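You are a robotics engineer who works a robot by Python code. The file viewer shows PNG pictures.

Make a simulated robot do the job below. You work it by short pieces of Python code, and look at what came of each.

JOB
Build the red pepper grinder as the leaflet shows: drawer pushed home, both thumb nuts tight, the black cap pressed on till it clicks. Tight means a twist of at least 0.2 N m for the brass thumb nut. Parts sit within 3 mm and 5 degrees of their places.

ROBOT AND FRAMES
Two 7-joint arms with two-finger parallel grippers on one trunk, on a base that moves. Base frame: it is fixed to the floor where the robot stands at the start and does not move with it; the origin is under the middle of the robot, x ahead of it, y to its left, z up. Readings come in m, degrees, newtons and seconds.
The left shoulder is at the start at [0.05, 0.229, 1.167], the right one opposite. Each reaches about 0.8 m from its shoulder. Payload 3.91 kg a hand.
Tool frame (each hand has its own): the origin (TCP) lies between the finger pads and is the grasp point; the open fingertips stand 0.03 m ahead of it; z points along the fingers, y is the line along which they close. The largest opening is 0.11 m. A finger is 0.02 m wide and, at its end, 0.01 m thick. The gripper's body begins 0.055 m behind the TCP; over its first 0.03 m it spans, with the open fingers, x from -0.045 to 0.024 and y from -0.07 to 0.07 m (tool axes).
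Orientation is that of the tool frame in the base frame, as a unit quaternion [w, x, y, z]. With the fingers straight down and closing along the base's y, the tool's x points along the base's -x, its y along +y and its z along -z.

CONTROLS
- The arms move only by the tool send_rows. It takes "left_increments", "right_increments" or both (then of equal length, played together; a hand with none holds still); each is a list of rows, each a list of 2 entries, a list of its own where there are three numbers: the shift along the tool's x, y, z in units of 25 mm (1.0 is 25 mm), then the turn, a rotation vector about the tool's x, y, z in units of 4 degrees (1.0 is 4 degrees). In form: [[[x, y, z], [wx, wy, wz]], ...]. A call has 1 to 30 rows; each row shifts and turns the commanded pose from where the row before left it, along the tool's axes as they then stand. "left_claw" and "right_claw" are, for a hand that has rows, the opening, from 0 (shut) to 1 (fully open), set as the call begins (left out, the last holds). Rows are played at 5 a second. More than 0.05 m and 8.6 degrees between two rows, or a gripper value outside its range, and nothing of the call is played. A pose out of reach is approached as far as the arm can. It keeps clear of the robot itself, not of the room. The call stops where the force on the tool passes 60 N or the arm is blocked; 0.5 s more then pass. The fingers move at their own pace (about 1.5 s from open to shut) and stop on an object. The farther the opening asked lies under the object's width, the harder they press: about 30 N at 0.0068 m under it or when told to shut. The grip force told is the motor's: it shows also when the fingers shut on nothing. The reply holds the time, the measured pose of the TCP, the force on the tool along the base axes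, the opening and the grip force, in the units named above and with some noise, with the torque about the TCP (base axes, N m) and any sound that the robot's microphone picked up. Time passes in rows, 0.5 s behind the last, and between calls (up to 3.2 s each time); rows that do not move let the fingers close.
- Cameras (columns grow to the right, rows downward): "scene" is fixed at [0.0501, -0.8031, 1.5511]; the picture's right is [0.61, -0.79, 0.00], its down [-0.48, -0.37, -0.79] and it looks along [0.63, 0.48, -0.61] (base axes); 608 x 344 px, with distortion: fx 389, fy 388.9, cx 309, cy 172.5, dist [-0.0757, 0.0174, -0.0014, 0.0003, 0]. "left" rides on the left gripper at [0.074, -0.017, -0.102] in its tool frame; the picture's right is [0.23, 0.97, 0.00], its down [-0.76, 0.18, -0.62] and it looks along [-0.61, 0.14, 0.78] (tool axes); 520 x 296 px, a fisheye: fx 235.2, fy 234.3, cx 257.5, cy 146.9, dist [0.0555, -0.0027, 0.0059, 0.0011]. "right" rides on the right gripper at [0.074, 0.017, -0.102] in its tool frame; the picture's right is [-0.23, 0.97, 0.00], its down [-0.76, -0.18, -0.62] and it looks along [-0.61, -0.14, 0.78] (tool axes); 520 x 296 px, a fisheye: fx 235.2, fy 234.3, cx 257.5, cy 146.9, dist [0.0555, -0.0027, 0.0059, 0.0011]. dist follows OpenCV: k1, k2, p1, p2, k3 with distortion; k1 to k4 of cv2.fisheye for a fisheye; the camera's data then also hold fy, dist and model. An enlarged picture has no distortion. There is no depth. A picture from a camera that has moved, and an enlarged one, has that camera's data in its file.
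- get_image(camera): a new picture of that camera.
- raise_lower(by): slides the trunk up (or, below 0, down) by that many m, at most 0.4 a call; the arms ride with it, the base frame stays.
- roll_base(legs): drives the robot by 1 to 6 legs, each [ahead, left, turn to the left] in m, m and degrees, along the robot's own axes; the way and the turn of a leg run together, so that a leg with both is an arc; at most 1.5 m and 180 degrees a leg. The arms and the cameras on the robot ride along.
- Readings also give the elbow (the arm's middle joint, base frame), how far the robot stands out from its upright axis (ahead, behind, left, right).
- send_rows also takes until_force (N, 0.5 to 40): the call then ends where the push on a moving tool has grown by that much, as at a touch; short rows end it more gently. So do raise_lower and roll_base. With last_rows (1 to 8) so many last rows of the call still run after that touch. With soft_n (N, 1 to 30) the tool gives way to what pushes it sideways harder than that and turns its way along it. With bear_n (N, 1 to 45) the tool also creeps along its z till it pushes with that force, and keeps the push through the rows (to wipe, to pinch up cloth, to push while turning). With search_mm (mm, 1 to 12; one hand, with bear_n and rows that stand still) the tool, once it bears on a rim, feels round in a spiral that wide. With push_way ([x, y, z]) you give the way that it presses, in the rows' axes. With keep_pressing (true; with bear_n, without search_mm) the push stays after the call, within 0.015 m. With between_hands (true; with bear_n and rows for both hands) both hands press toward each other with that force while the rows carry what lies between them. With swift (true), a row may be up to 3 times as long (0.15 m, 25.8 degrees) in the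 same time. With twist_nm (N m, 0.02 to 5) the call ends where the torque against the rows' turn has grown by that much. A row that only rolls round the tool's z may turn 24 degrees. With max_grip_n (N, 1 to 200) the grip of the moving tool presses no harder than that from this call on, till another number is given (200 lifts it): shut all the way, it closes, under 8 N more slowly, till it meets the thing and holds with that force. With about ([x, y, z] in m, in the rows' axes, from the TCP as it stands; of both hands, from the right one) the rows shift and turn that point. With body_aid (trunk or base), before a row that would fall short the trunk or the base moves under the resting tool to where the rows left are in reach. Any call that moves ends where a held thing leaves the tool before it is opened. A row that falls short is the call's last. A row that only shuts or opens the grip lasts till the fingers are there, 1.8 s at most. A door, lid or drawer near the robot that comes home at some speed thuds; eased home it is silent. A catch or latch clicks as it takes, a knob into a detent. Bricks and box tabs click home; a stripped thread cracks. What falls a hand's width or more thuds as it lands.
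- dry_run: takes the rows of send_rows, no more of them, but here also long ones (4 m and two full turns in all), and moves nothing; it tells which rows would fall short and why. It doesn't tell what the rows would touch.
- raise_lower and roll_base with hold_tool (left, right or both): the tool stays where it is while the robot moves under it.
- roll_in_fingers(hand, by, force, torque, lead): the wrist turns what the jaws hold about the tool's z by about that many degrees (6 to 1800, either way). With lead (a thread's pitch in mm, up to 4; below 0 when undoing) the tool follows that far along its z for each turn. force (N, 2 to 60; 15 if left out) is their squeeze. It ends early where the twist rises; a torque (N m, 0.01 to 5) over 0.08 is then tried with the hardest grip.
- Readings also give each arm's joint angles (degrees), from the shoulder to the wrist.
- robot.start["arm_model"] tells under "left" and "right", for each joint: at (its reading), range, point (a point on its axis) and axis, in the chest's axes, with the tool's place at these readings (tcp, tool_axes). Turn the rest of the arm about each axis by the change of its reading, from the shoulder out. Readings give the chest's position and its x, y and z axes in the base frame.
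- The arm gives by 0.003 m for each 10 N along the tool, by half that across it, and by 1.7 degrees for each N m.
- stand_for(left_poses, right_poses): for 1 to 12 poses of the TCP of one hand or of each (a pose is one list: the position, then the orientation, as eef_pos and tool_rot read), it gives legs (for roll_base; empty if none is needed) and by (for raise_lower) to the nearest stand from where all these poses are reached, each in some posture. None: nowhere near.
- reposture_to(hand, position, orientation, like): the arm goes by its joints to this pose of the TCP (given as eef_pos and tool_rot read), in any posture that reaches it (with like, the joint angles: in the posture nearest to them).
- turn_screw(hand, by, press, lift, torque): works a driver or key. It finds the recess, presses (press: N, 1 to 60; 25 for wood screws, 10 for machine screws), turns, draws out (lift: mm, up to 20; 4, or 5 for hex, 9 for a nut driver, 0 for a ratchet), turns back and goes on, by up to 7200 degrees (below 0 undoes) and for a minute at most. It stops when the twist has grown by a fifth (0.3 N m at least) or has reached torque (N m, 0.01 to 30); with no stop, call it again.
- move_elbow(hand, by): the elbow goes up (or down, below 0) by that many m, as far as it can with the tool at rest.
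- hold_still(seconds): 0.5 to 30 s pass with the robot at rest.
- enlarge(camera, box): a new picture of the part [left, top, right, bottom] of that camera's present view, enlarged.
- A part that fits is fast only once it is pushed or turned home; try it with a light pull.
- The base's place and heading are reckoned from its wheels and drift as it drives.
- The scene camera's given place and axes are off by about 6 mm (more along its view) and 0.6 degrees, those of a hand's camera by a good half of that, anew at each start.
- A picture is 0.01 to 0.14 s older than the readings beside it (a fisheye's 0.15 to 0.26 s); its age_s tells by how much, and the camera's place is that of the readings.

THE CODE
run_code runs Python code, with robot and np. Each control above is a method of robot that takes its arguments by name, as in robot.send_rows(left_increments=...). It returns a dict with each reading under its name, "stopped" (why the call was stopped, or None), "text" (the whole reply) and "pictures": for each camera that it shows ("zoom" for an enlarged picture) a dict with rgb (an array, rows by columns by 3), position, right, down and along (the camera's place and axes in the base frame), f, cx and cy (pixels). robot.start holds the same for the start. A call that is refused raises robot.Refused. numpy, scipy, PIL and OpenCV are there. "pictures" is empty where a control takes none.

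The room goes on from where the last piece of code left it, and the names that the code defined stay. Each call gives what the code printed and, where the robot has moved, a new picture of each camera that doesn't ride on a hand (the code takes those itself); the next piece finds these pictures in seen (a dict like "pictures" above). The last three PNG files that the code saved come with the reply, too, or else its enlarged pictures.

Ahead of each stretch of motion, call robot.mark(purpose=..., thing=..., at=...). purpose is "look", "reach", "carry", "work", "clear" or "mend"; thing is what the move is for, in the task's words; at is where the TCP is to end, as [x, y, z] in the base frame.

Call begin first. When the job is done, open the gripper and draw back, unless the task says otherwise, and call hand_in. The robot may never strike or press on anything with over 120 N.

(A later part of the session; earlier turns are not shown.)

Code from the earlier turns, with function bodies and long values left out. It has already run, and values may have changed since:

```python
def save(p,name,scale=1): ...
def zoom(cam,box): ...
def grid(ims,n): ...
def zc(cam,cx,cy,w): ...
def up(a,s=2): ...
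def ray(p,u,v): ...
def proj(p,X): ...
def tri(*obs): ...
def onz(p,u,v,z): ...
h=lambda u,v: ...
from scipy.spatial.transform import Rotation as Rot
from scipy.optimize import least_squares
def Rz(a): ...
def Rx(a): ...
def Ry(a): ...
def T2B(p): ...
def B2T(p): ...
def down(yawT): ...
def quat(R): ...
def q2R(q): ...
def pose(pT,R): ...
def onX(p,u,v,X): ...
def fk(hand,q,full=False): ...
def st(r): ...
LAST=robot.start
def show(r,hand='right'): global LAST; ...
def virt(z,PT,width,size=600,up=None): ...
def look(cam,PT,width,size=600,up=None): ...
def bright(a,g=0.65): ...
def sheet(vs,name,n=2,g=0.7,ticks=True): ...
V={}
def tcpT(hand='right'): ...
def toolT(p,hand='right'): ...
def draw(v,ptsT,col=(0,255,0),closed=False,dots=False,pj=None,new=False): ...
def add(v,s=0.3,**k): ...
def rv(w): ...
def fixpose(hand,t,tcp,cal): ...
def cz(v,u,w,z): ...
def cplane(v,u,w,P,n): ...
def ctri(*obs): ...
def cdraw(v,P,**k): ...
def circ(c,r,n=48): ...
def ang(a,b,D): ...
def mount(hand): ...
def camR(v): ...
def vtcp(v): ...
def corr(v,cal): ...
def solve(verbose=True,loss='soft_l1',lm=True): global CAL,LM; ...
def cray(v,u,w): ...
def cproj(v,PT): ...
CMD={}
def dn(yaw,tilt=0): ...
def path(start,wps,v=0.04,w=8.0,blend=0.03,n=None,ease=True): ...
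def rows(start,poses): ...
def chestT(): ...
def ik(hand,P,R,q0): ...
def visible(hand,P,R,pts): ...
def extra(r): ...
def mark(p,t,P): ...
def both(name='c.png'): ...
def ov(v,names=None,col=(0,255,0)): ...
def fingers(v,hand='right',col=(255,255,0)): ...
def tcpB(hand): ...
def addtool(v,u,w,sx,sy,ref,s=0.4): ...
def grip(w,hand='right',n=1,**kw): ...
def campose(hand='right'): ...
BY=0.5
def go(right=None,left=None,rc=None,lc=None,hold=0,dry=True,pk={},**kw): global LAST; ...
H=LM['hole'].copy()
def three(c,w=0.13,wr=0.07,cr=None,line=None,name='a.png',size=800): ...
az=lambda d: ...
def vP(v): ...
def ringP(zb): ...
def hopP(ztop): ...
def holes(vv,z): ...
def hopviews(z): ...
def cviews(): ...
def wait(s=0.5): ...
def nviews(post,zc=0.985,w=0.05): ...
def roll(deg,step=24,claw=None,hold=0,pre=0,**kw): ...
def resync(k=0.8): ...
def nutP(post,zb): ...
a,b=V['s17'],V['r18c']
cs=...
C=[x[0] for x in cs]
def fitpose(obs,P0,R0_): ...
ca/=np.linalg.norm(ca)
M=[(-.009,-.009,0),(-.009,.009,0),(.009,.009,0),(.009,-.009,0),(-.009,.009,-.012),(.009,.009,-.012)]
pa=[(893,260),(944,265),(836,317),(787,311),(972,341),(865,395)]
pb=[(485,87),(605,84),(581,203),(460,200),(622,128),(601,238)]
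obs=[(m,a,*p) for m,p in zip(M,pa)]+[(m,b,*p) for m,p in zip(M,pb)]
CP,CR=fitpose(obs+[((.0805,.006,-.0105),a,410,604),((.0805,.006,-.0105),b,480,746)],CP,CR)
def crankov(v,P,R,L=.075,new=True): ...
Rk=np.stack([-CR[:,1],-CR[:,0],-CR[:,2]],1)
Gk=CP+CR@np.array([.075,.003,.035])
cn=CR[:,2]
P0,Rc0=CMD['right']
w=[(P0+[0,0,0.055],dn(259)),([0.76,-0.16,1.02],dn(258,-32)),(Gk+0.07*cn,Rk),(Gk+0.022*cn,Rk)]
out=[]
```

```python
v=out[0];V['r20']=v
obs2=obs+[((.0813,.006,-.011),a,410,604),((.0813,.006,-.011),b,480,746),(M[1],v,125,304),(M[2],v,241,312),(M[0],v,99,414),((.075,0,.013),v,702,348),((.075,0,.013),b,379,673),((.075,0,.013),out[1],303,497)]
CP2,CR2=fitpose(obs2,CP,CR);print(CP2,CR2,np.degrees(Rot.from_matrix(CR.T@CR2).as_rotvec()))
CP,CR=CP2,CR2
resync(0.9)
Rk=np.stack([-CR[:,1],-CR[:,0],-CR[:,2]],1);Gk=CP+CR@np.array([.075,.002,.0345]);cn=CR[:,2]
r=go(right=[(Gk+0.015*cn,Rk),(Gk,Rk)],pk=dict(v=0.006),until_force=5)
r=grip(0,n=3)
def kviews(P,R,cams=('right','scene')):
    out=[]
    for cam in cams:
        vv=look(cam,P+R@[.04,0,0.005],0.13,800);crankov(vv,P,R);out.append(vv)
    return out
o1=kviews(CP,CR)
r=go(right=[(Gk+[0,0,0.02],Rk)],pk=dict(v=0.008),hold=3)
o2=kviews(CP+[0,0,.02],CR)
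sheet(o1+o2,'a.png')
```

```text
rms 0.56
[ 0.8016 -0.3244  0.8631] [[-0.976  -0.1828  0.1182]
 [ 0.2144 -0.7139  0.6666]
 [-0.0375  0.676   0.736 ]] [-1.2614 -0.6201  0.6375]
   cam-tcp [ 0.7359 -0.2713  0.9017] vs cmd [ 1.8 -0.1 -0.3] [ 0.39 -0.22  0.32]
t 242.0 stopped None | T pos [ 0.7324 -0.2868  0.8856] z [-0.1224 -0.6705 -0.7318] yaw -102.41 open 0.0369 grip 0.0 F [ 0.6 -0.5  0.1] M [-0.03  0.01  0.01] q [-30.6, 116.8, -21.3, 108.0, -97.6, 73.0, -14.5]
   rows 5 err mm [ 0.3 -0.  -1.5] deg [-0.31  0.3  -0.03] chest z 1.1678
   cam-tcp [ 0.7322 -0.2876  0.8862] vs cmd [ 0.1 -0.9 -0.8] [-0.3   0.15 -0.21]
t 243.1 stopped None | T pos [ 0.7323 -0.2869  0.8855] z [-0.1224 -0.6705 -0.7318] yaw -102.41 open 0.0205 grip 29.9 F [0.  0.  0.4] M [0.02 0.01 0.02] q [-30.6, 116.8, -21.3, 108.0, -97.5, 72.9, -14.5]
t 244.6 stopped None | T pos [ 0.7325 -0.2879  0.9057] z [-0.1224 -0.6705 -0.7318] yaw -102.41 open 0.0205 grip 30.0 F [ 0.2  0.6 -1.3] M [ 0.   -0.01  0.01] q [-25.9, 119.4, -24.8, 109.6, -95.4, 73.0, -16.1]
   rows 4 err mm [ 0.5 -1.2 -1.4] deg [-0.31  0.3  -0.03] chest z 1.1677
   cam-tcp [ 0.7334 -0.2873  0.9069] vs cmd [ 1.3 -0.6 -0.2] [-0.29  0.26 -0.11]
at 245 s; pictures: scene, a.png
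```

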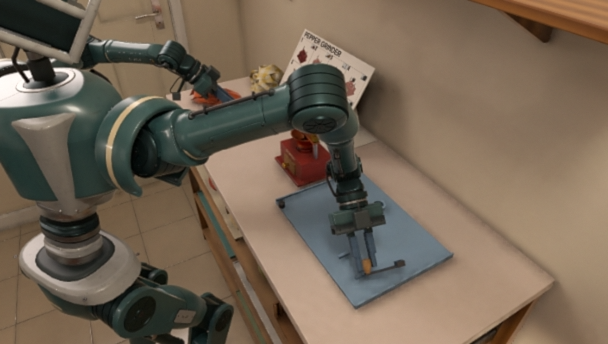

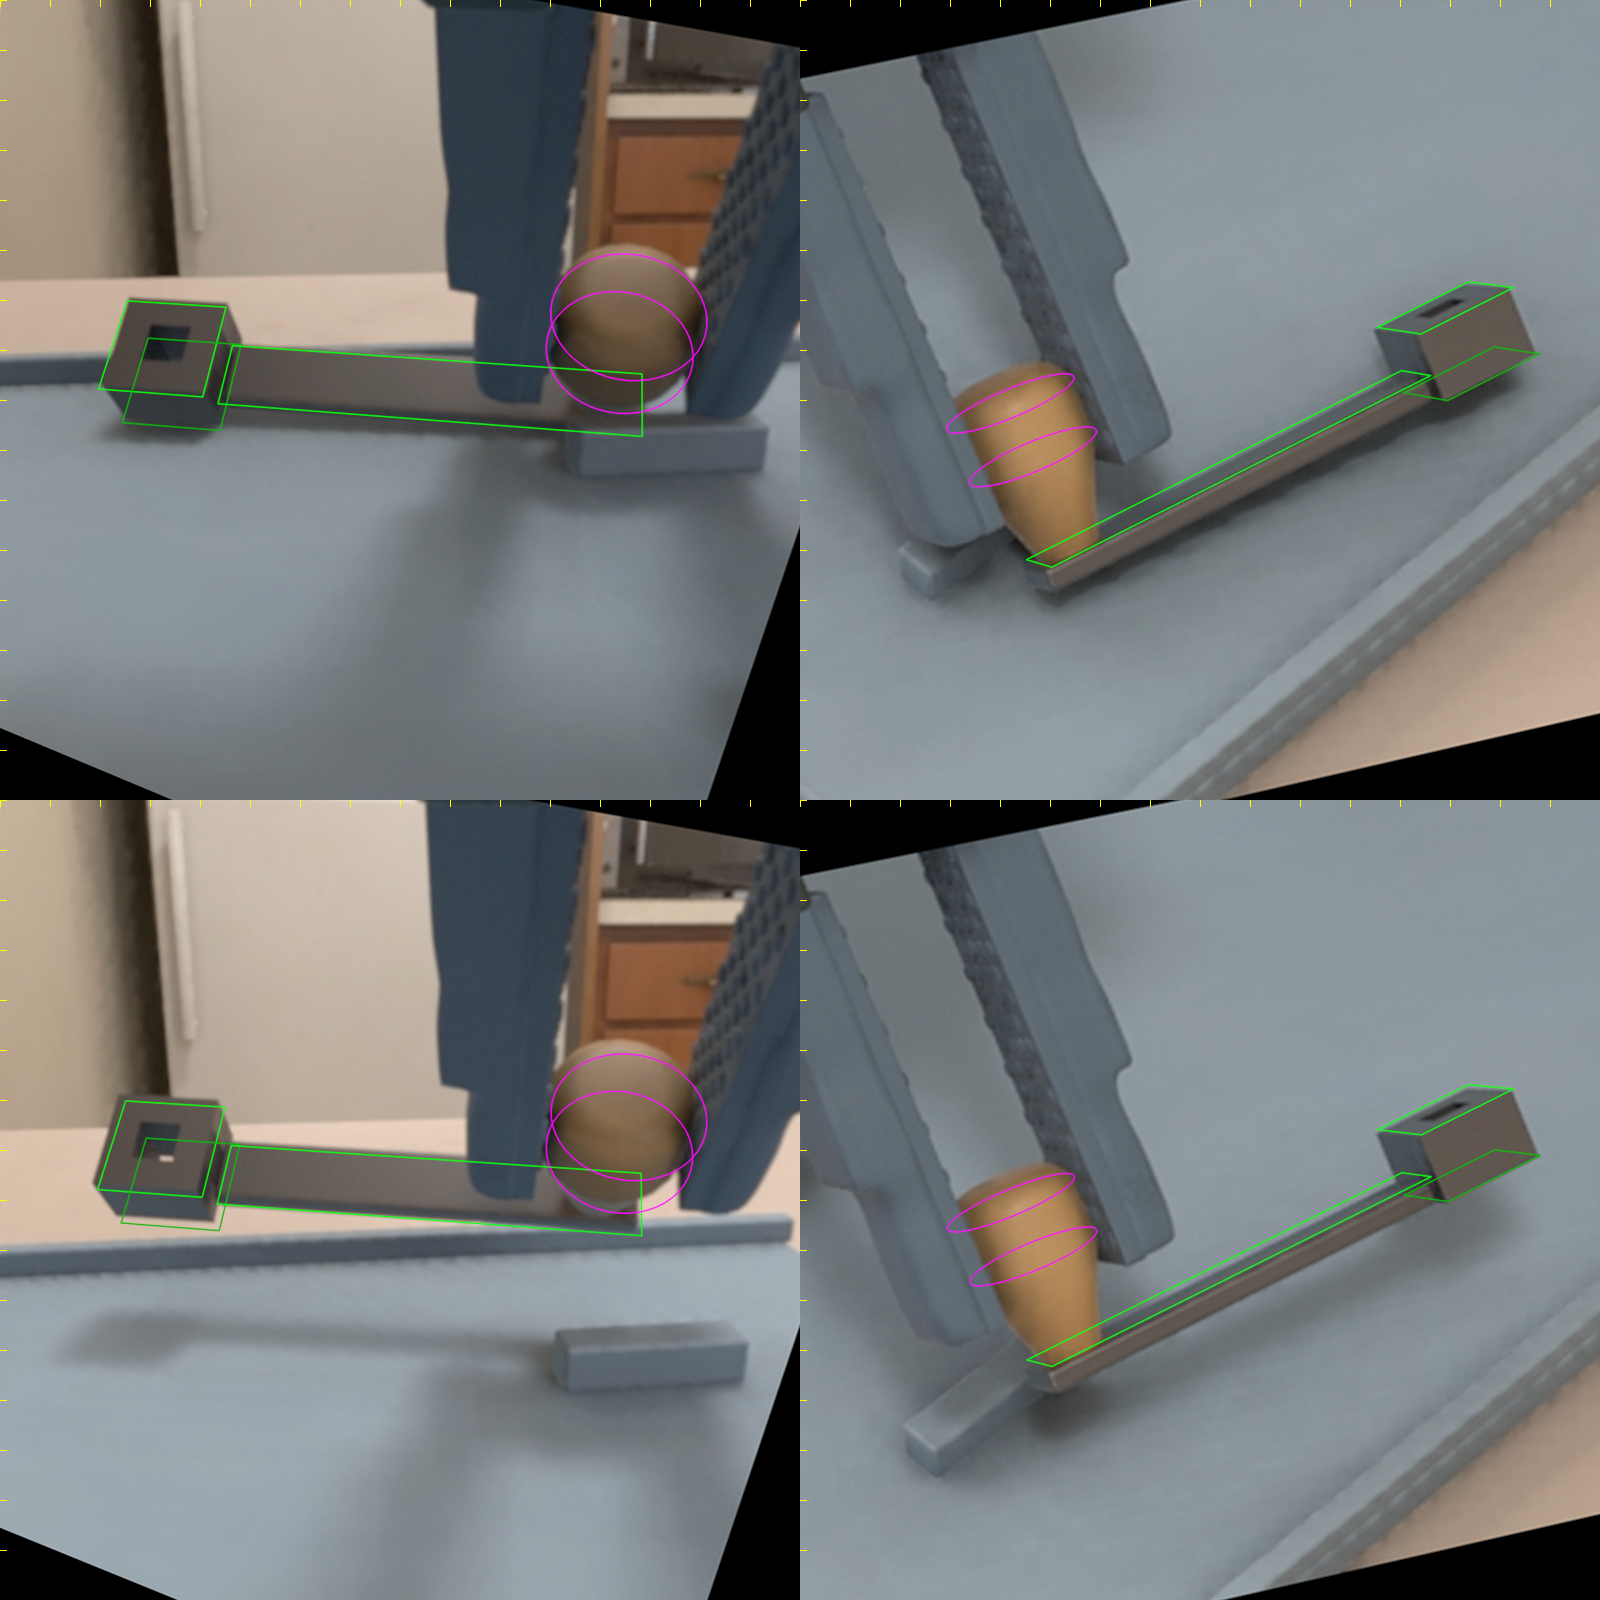

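```python
CRf=Rz(BY-90)
def crankT(P,R): return P+R@np.array([.075,.002,.0345]),np.stack([-R[:,1],-R[:,0],-R[:,2]],1)
Pk,Rk2=crankT(np.array([H[0],H[1]+0.0005,1.0235]),CRf)
mark('carry','crank',Pk+[0,0,-0.025])
r=go(right=[([0.745,-0.25,1.0],dn(290,-25)),([0.80,-0.03,1.078],dn(350,-3)),(Pk+[0,0,0.02],Rk2),(Pk,Rk2)],pk=dict(v=0.022,w=6,blend=0.03),hold=4)
print('elbow',B2T(LAST['right_elbow']))
out=[]
for cam in ('right','scene','left'):
    out.append(look(cam,[H[0],H[1],1.007],0.05,650))
for cam in ('right','scene','left'):
    out.append(look(cam,[H[0],H[1]-0.04,1.015],0.11,650))
for vv in out[3:]: crankov(vv,np.array([H[0],H[1]+0.0005,1.0235]),CRf)
sheet(out,'a.png',3,g=0.6);K1=out
```

```text
t 250.1 stopped None | T pos [0.8089 0.0491 1.0554] z [-0.0003 -0.0082 -1.    ] yaw 0.28 open 0.0205 grip 29.8 F [-0.2  0.5 -0.1] M [0.   0.   0.03] q [-37.2, 133.9, 26.5, 94.6, -56.2, 71.3, -122.1]
   rows 23 err mm [-0.7 -1.4 -2.6] deg [-0.47  0.02 -0.22] chest z 1.1671
   cam-tcp [0.8107 0.0501 1.0548] vs cmd [ 1.  -0.3 -3.2] [-0.46  0.18 -0.18]
elbow [ 0.6434 -0.1851  1.3318]
at 250 s; pictures: scene, a.png
```

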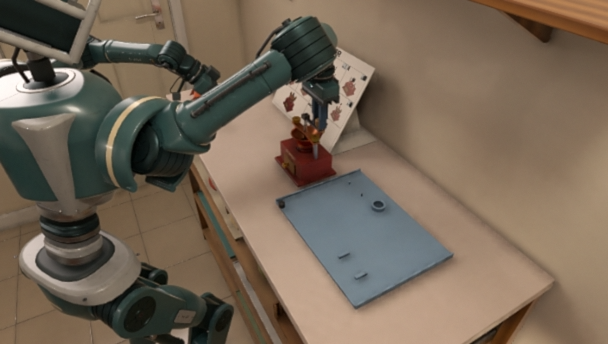

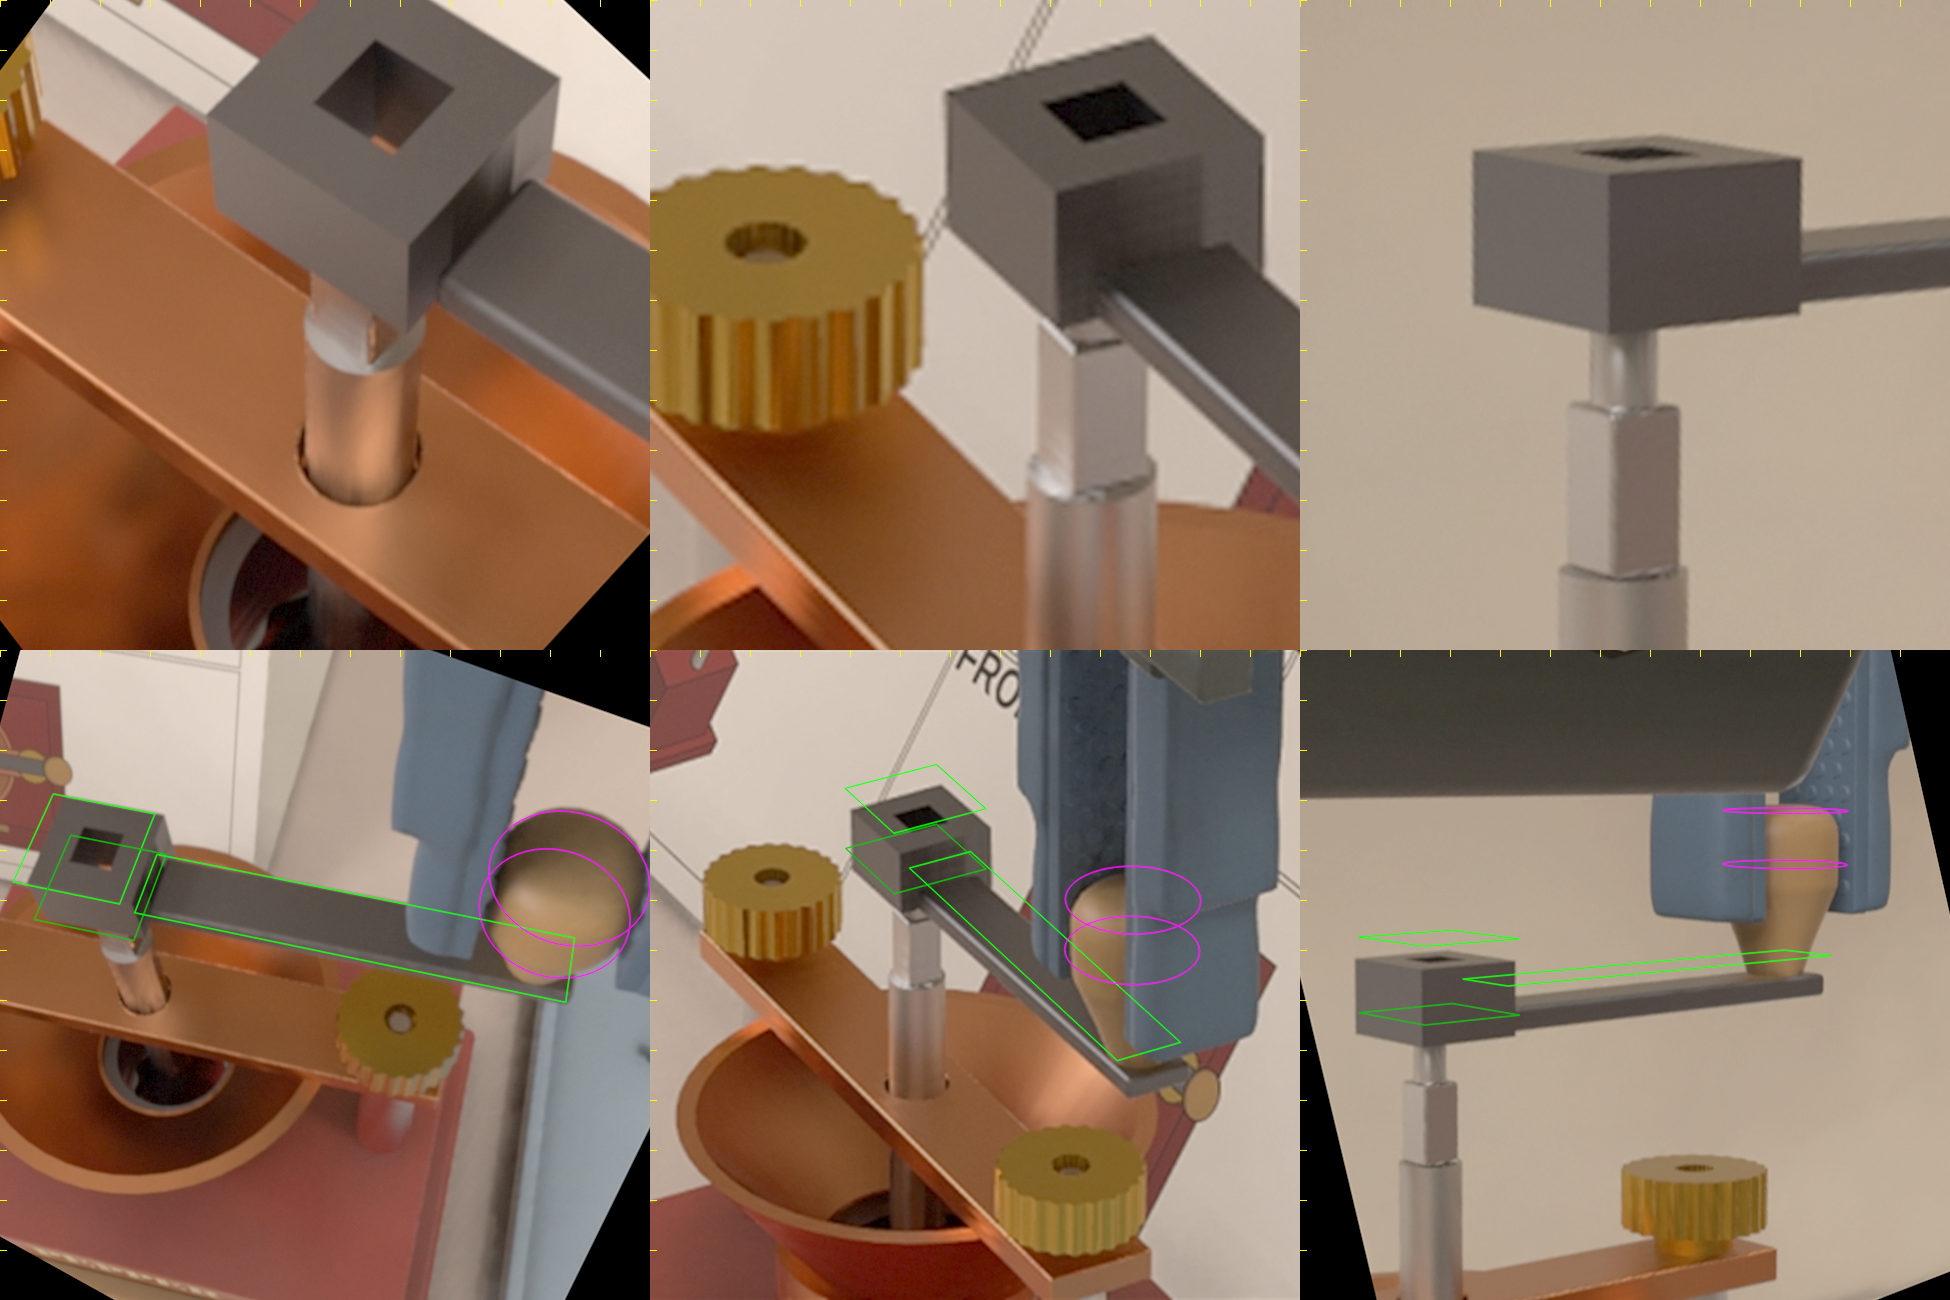

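```python
P1=CMD['right'][0]+[-0.00017,0.0014,0]
r=go(right=[(P1,Rk2),(P1+[0,0,-0.0045],Rk2)],pk=dict(v=0.001,blend=0.0002),until_force=2.5)
r=wait(0.8)
def kv(z=1.003):
    out=[look(cam,[H[0],H[1],z],0.04,650) for cam in ('right','scene','left')]
    for vv in out: cdraw(vv,[H+[0,0,.06],H+[0,0,.12]])
    sheet(out,'a.png',3,g=0.6);return out
K2=kv()
```

```text
t 251.7 stopped None | T pos [0.8097 0.0513 1.0518] z [-0.0003 -0.0082 -1.    ] yaw 0.28 open 0.0205 grip 29.6 F [ 0.4 -0.4 -1.3] M [-0.03 -0.03 -0.02] q [-38.0, 134.2, 26.6, 94.4, -56.3, 70.7, -122.0]
   rows 7 err mm [ 0.2 -0.6 -1.7] deg [-0.47  0.02 -0.22] chest z 1.1671
   cam-tcp [0.8112 0.0517 1.051 ] vs cmd [ 1.7 -0.1 -2.5] [-0.51  0.15 -0.14]
t 252.5 stopped None | T pos [0.8097 0.0513 1.0515] z [-0.0003 -0.0082 -1.    ] yaw 0.28 open 0.0205 grip 30.3 F [-0.6 -0.3 -0.7] M [ 0.   -0.01  0.02] q [-38.0, 134.2, 26.6, 94.4, -56.3, 70.7, -122.0]
at 253 s; pictures: scene, a.png
```

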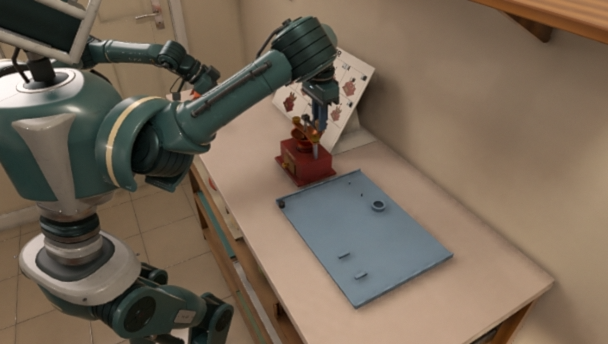

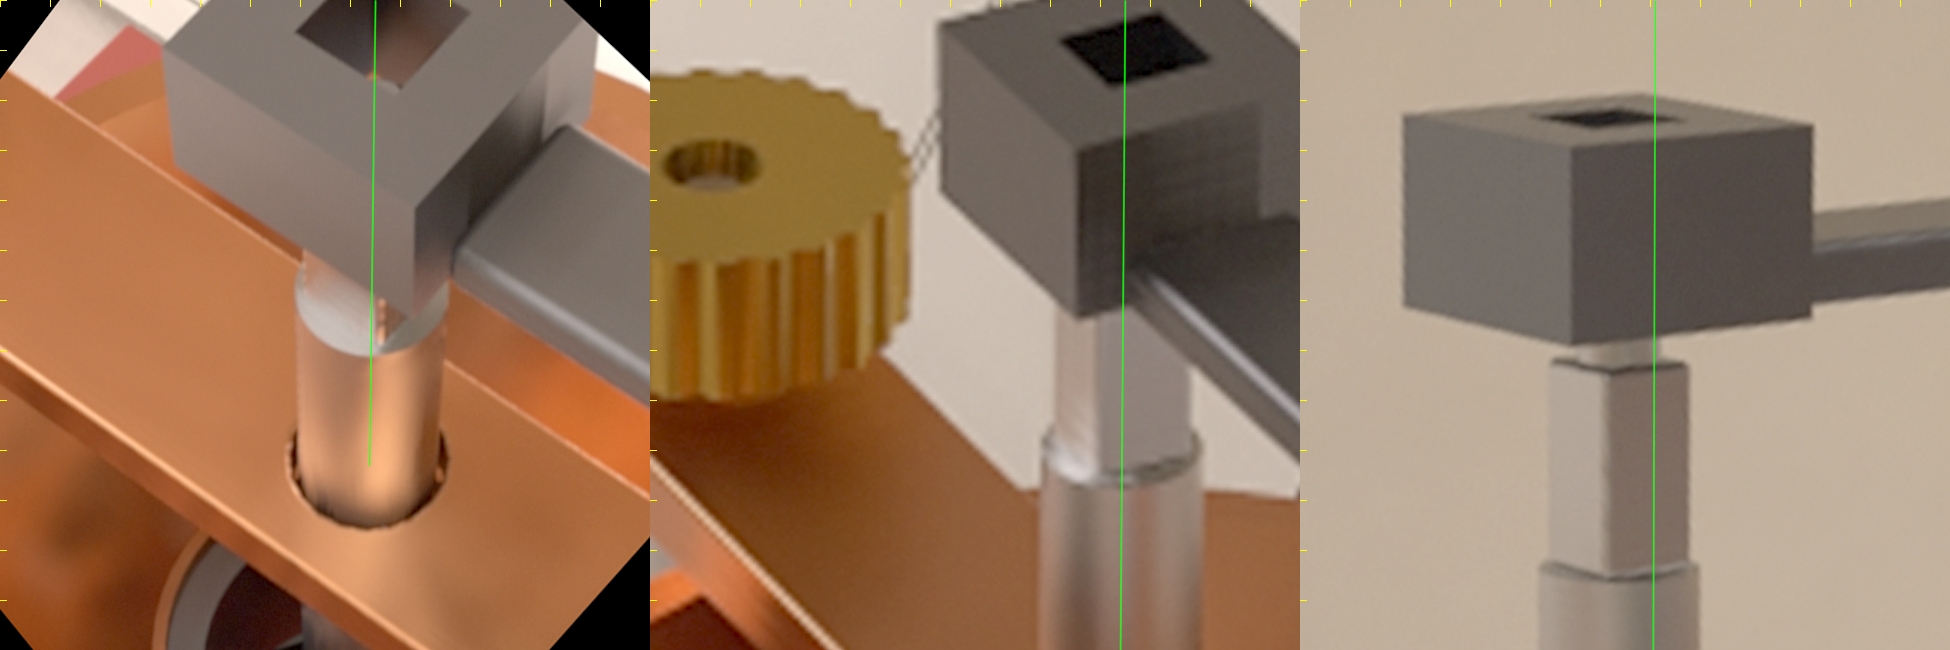

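```python
P1=CMD['right'][0]+[-0.0009,-0.0002,0]
r=go(right=[(P1+[0,0,-0.0015],Rk2)],pk=dict(v=0.001),hold=5)
K2=kv()
```

```text
t 254.2 stopped None | T pos [0.8095 0.0508 1.0485] z [-0.0003 -0.0082 -1.    ] yaw 0.28 open 0.0205 grip 29.7 F [-0.  -0.2 -0.8] M [ 0.02 -0.05  0.  ] q [-38.0, 134.1, 26.5, 94.9, -56.5, 70.4, -121.7]
   rows 3 err mm [ 0.9 -0.9 -3.5] deg [-0.47  0.02 -0.22] chest z 1.1671
   cam-tcp [0.8096 0.0516 1.0493] vs cmd [ 1.  -0.1 -2.7] [-0.51  0.19 -0.22]
at 254 s; pictures: scene, a.png
```

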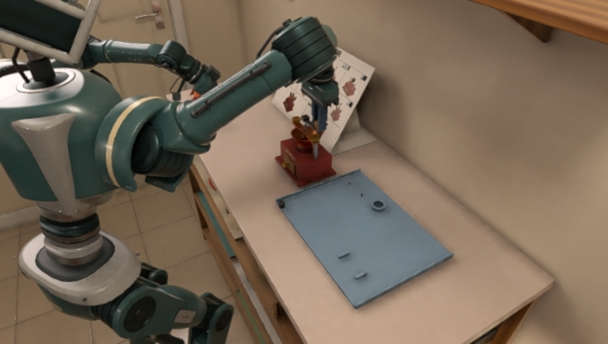

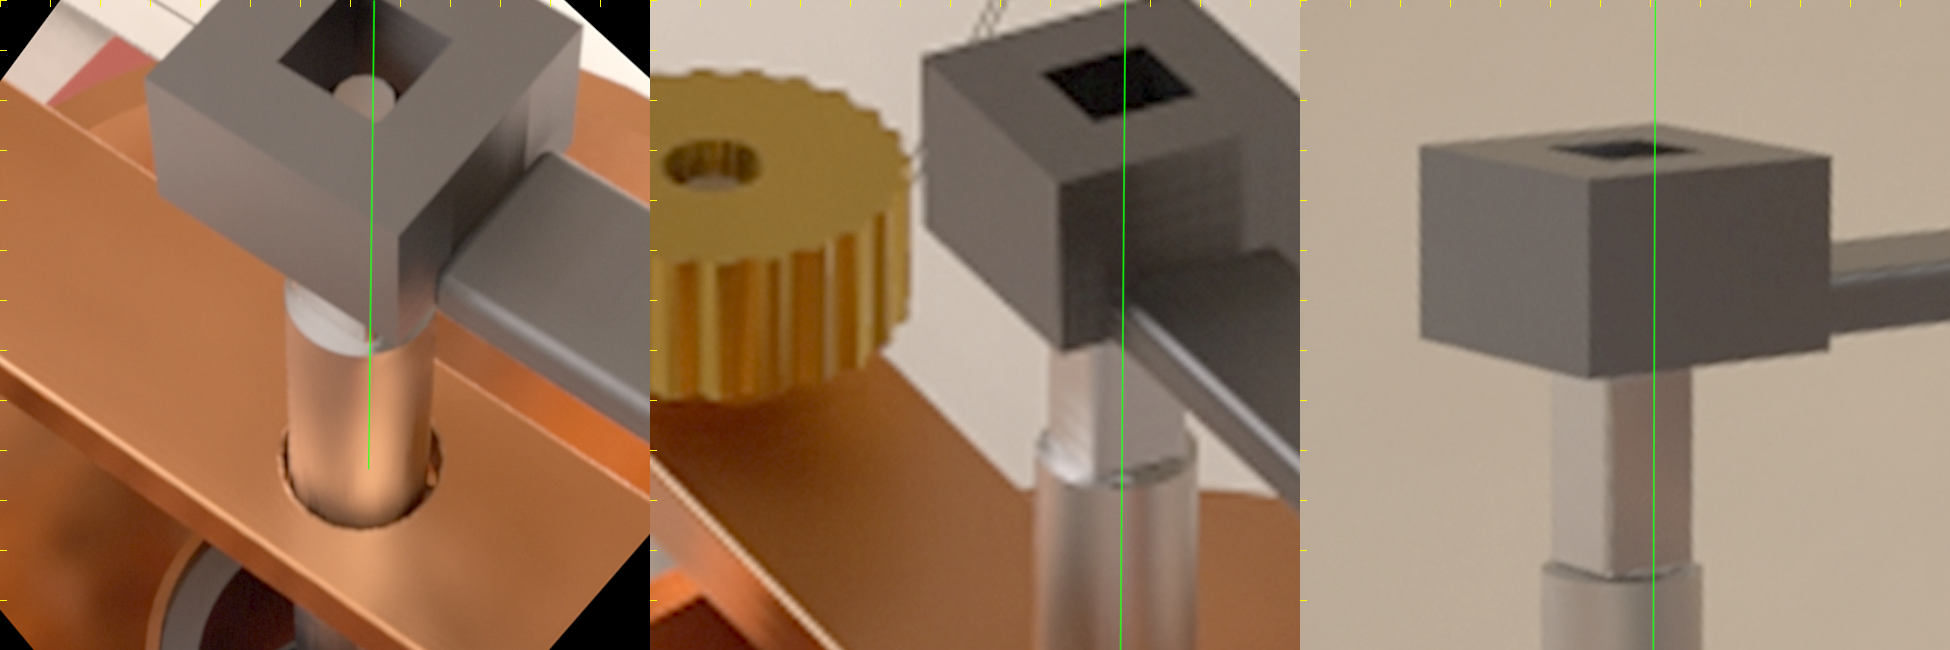

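```python
P1=CMD['right'][0]
r=go(right=[(P1+[0,0,-0.0155],Rk2)],pk=dict(v=0.0012),until_force=2.5)
r=wait(0.5)
K3=kv(0.995)
vv=look('left',[H[0],H[1]-0.03,0.99],0.12,900);crankov(vv,np.array([H[0],H[1],0.998]),CRf);sheet([vv],'b.png',1)
```

```text
t 257.2 stopped None | T pos [0.8092 0.0516 1.035 ] z [-0.0007 -0.0063 -1.    ] yaw 0.28 open 0.0205 grip 29.8 F [-0.8 -0.6  0.3] M [0.07 0.02 0.01] q [-39.5, 133.9, 26.1, 95.4, -57.3, 68.3, -121.3]
   rows 14 err mm [ 0.7 -0.1 -1.5] deg [-0.36  0.04 -0.22] chest z 1.1671
   cam-tcp [0.8088 0.0514 1.0352] vs cmd [ 0.2 -0.3 -1.3] [-0.41  0.03 -0.19]
t 257.7 stopped None | T pos [0.8093 0.0515 1.0348] z [-0.0011 -0.0043 -1.    ] yaw 0.42 open 0.0205 grip 29.8 F [ 0.3 -0.7 -0.4] M [ 0.03 -0.02  0.  ] q [-39.4, 133.8, 26.1, 95.4, -57.3, 68.3, -121.3]
at 258 s; pictures: scene, a.png, b.png
```

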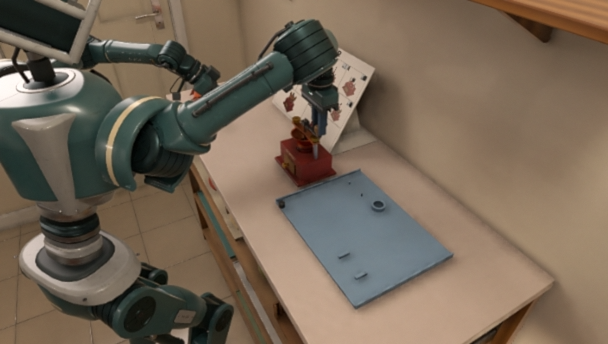

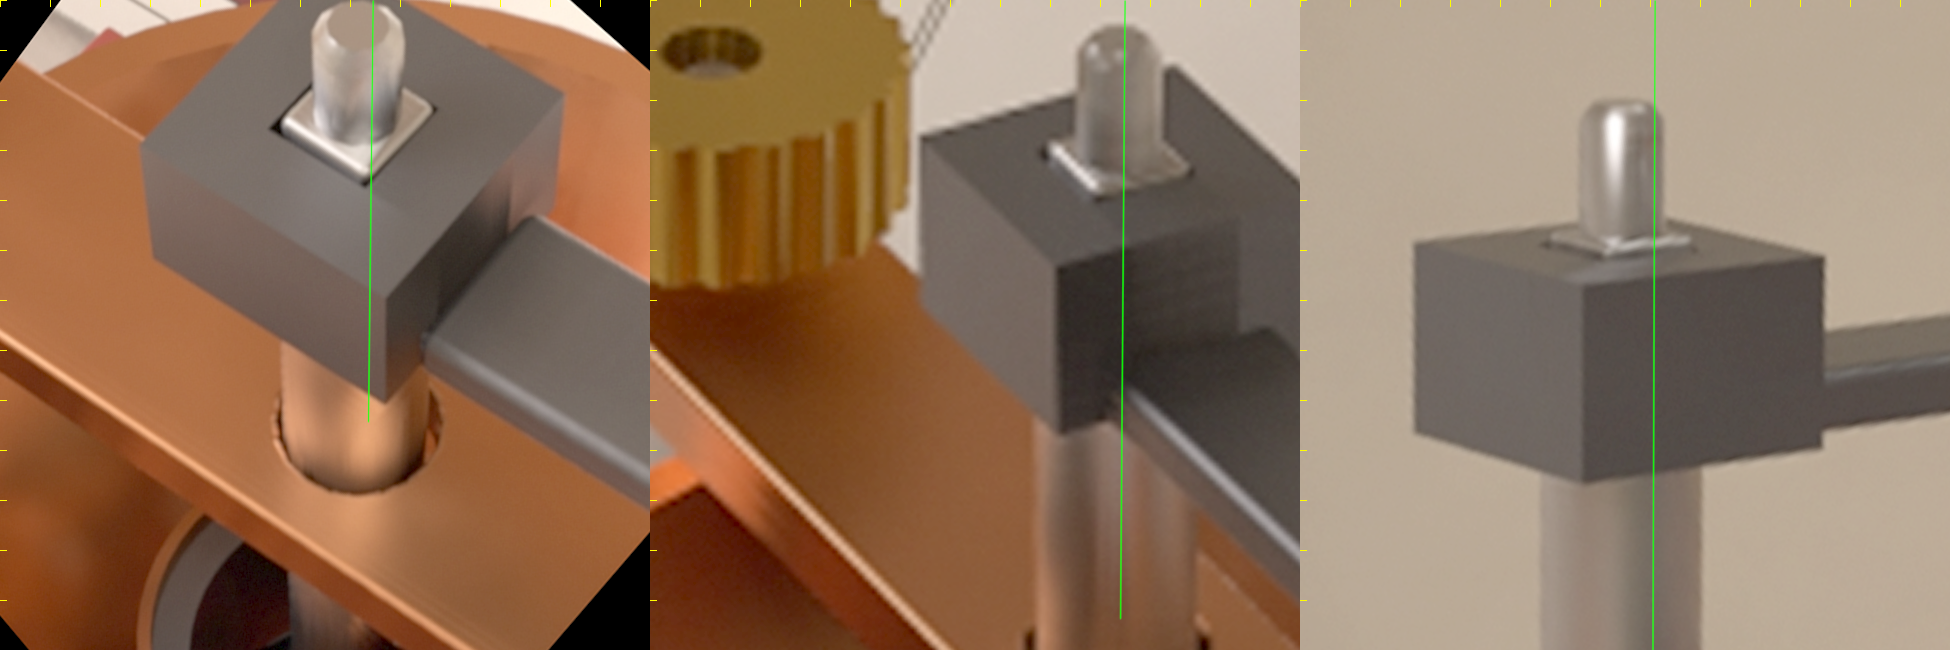

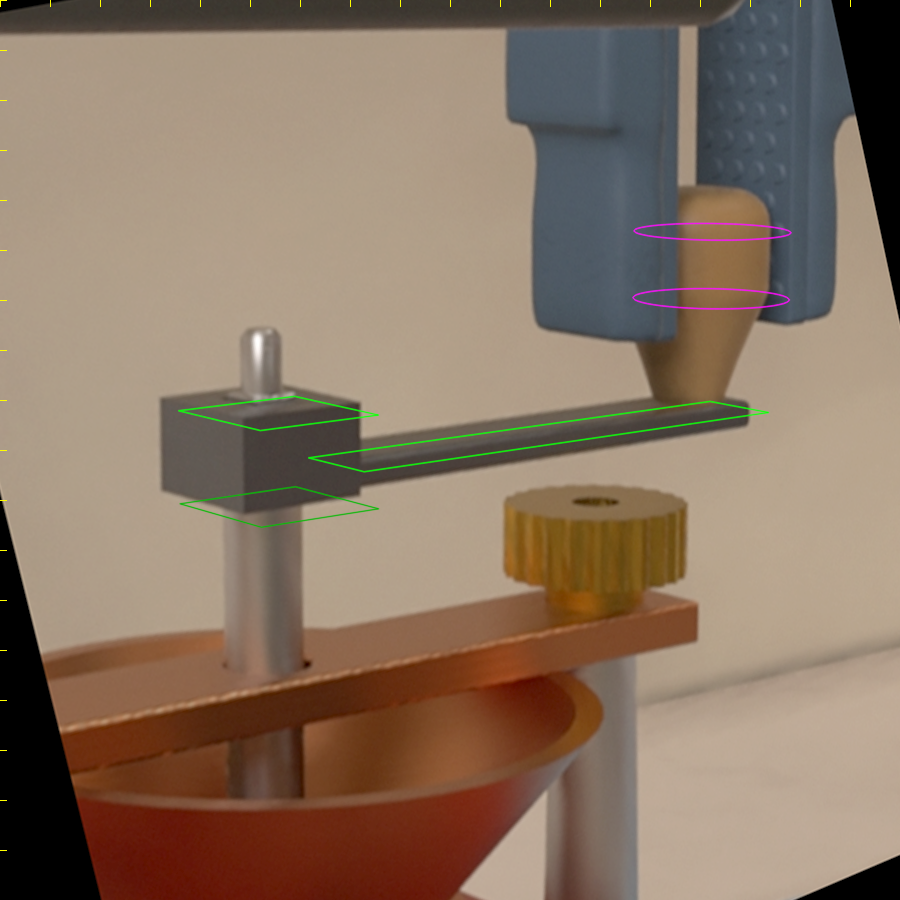

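```python
mark('clear','crank',CMD['right'][0]+[0,0,0.04])
r=grip(0.033)
c=look('scene',[0.668,-0.005,0.855],0.06,700);V['s21']=c
K4=kv(0.995)
vv=look('left',[H[0],H[1]-0.03,0.99],0.12,900);crankov(vv,np.array([H[0],H[1],0.998]),CRf);sheet([vv,c],'b.png',2)
c=V['s16cap'];CAP=cz(c,241,236,0.8634);print(CAP,'rim inner bottom',cz(c,132,226,0.847),cz(c,598,85,0.847),'top',cz(c,131,196,0.852),'edge',cz(c,385,595,0.847))
```

```text
t 258.3 stopped None | T pos [0.8093 0.0515 1.0348] z [-0.0011 -0.0043 -1.    ] yaw 0.42 open 0.0334 grip 0.1 F [-0.7 -0.1  0.1] M [-0.05 -0.02  0.02] q [-39.4, 133.8, 26.1, 95.5, -57.3, 68.3, -121.3]
[ 0.665  -0.0095  0.8634] rim inner bottom [0.6592 0.0149 0.847 ] [0.7295 0.0165 0.847 ] top [0.6594 0.0154 0.852 ] edge [ 0.6621 -0.0635  0.847 ]
at 258 s; pictures: scene, a.png, b.png
```

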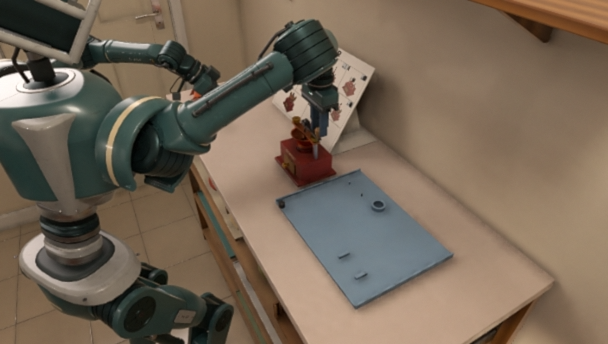

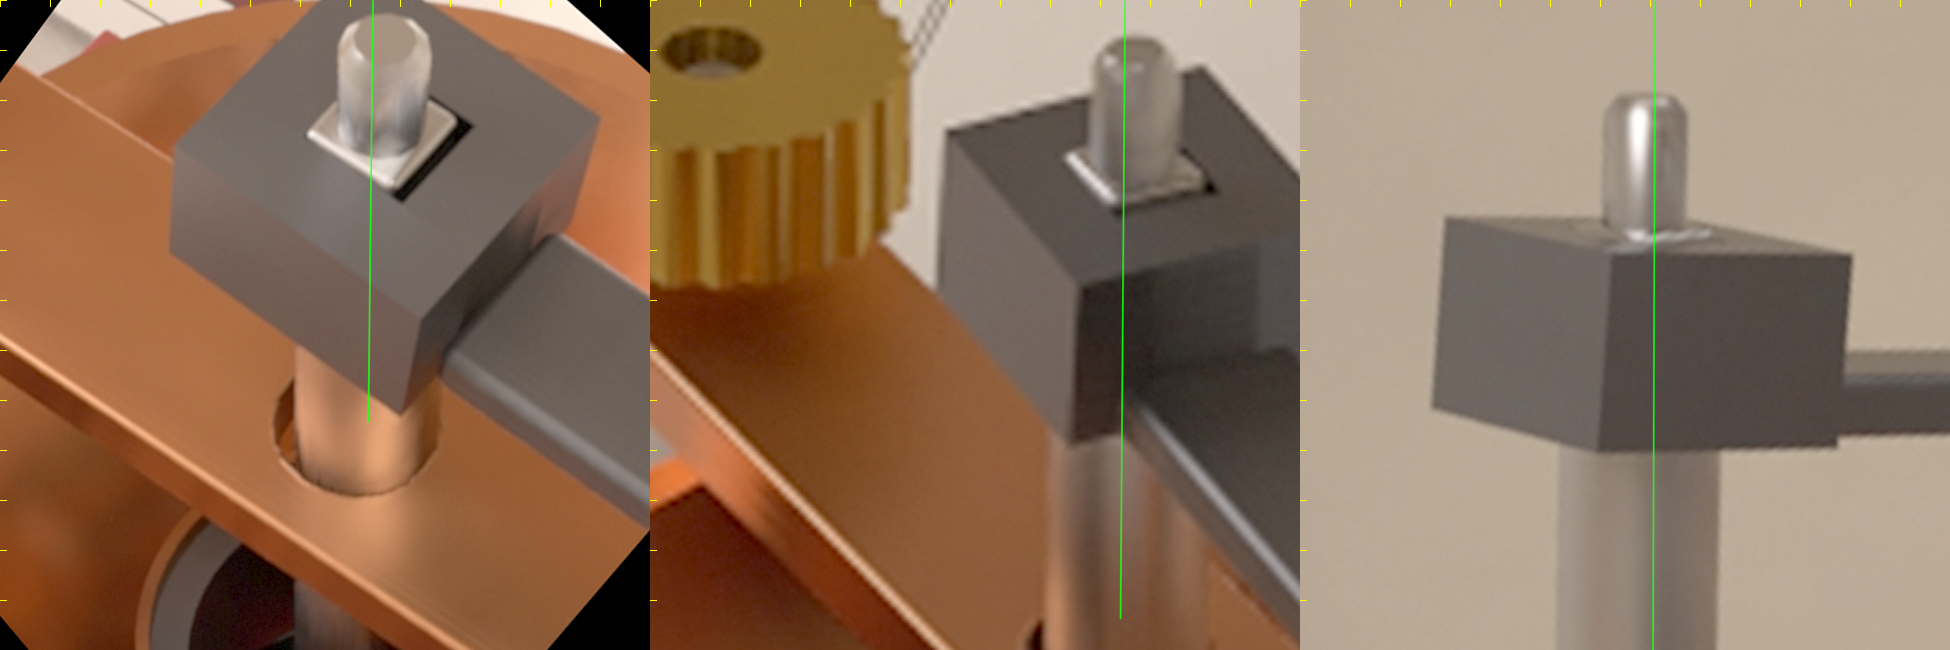

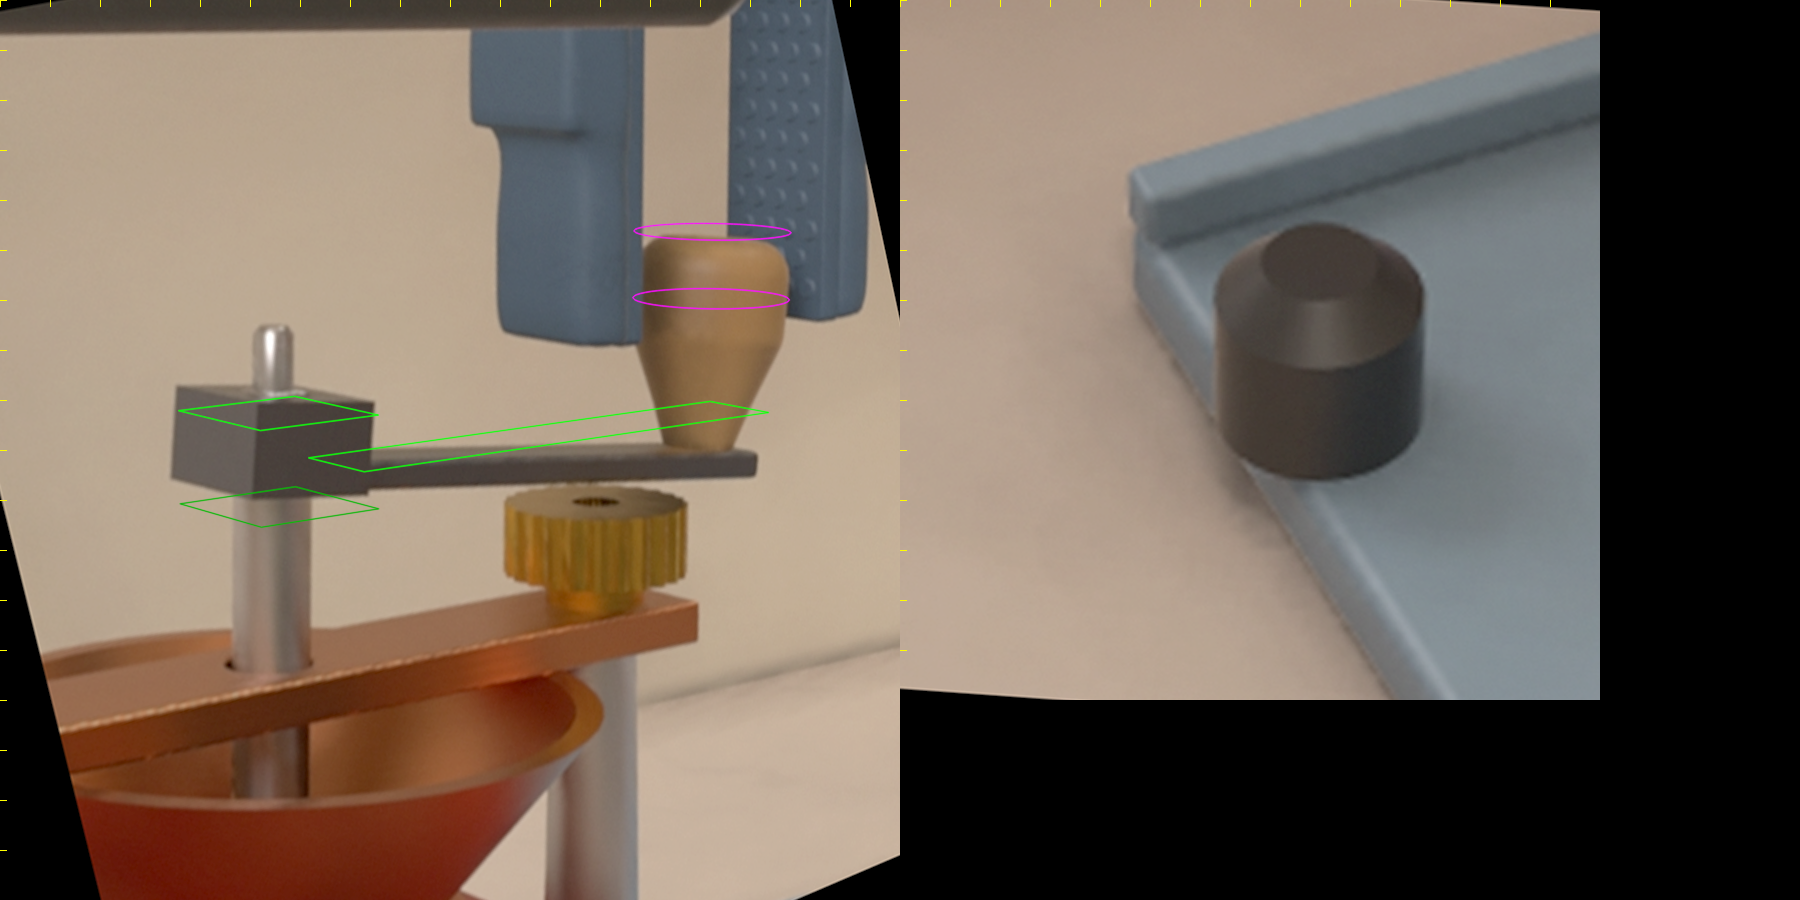

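```python
resync(0.9)
P0=CMD['right'][0];Gc=np.array([CAP[0],CAP[1],0.8815]);Rcap=dn(246)
mark('reach','cap',Gc)
r=go(right=[(P0+[0,0,0.045],dn(0)),([0.70,-0.005,1.05],dn(275)),(Gc+[0,0,0.08],Rcap),(Gc+[0,0,0.014],Rcap)],rc=0.031,pk=dict(v=0.03,blend=0.02),hold=4)
print('elbow',B2T(LAST['right_elbow']))
vs=three(CAP,w=0.07,wr=0.07)
for vv in vs: fingers(vv);cdraw(vv,[CAP],dots=True,col=(255,0,0))
sheet(vs,'a.png')
```

```text
cam-tcp [0.8087 0.0517 1.0349] vs cmd [ 0.1  0.  -1.6] [-0.29  0.13 -0.19]
t 263.0 stopped None | T pos [ 0.6641 -0.0103  0.8952] z [ 0.0028 -0.     -1.    ] yaw -113.95 open 0.0304 grip 0.0 F [ 0.6  0.6 -0.2] M [0.01 0.   0.  ] q [-37.7, 132.4, 2.9, 130.5, -87.5, 38.0, 24.6]
   rows 19 err mm [-0.9 -0.8 -0.3] deg [-0.   -0.16  0.05] chest z 1.1673
   cam-tcp [ 0.6669 -0.0111  0.8936] vs cmd [ 1.9 -1.6 -1.9] [ 0.03 -0.05  0.1 ]
elbow [ 0.6511 -0.1962  1.324 ]
at 263 s; pictures: scene, a.png
```

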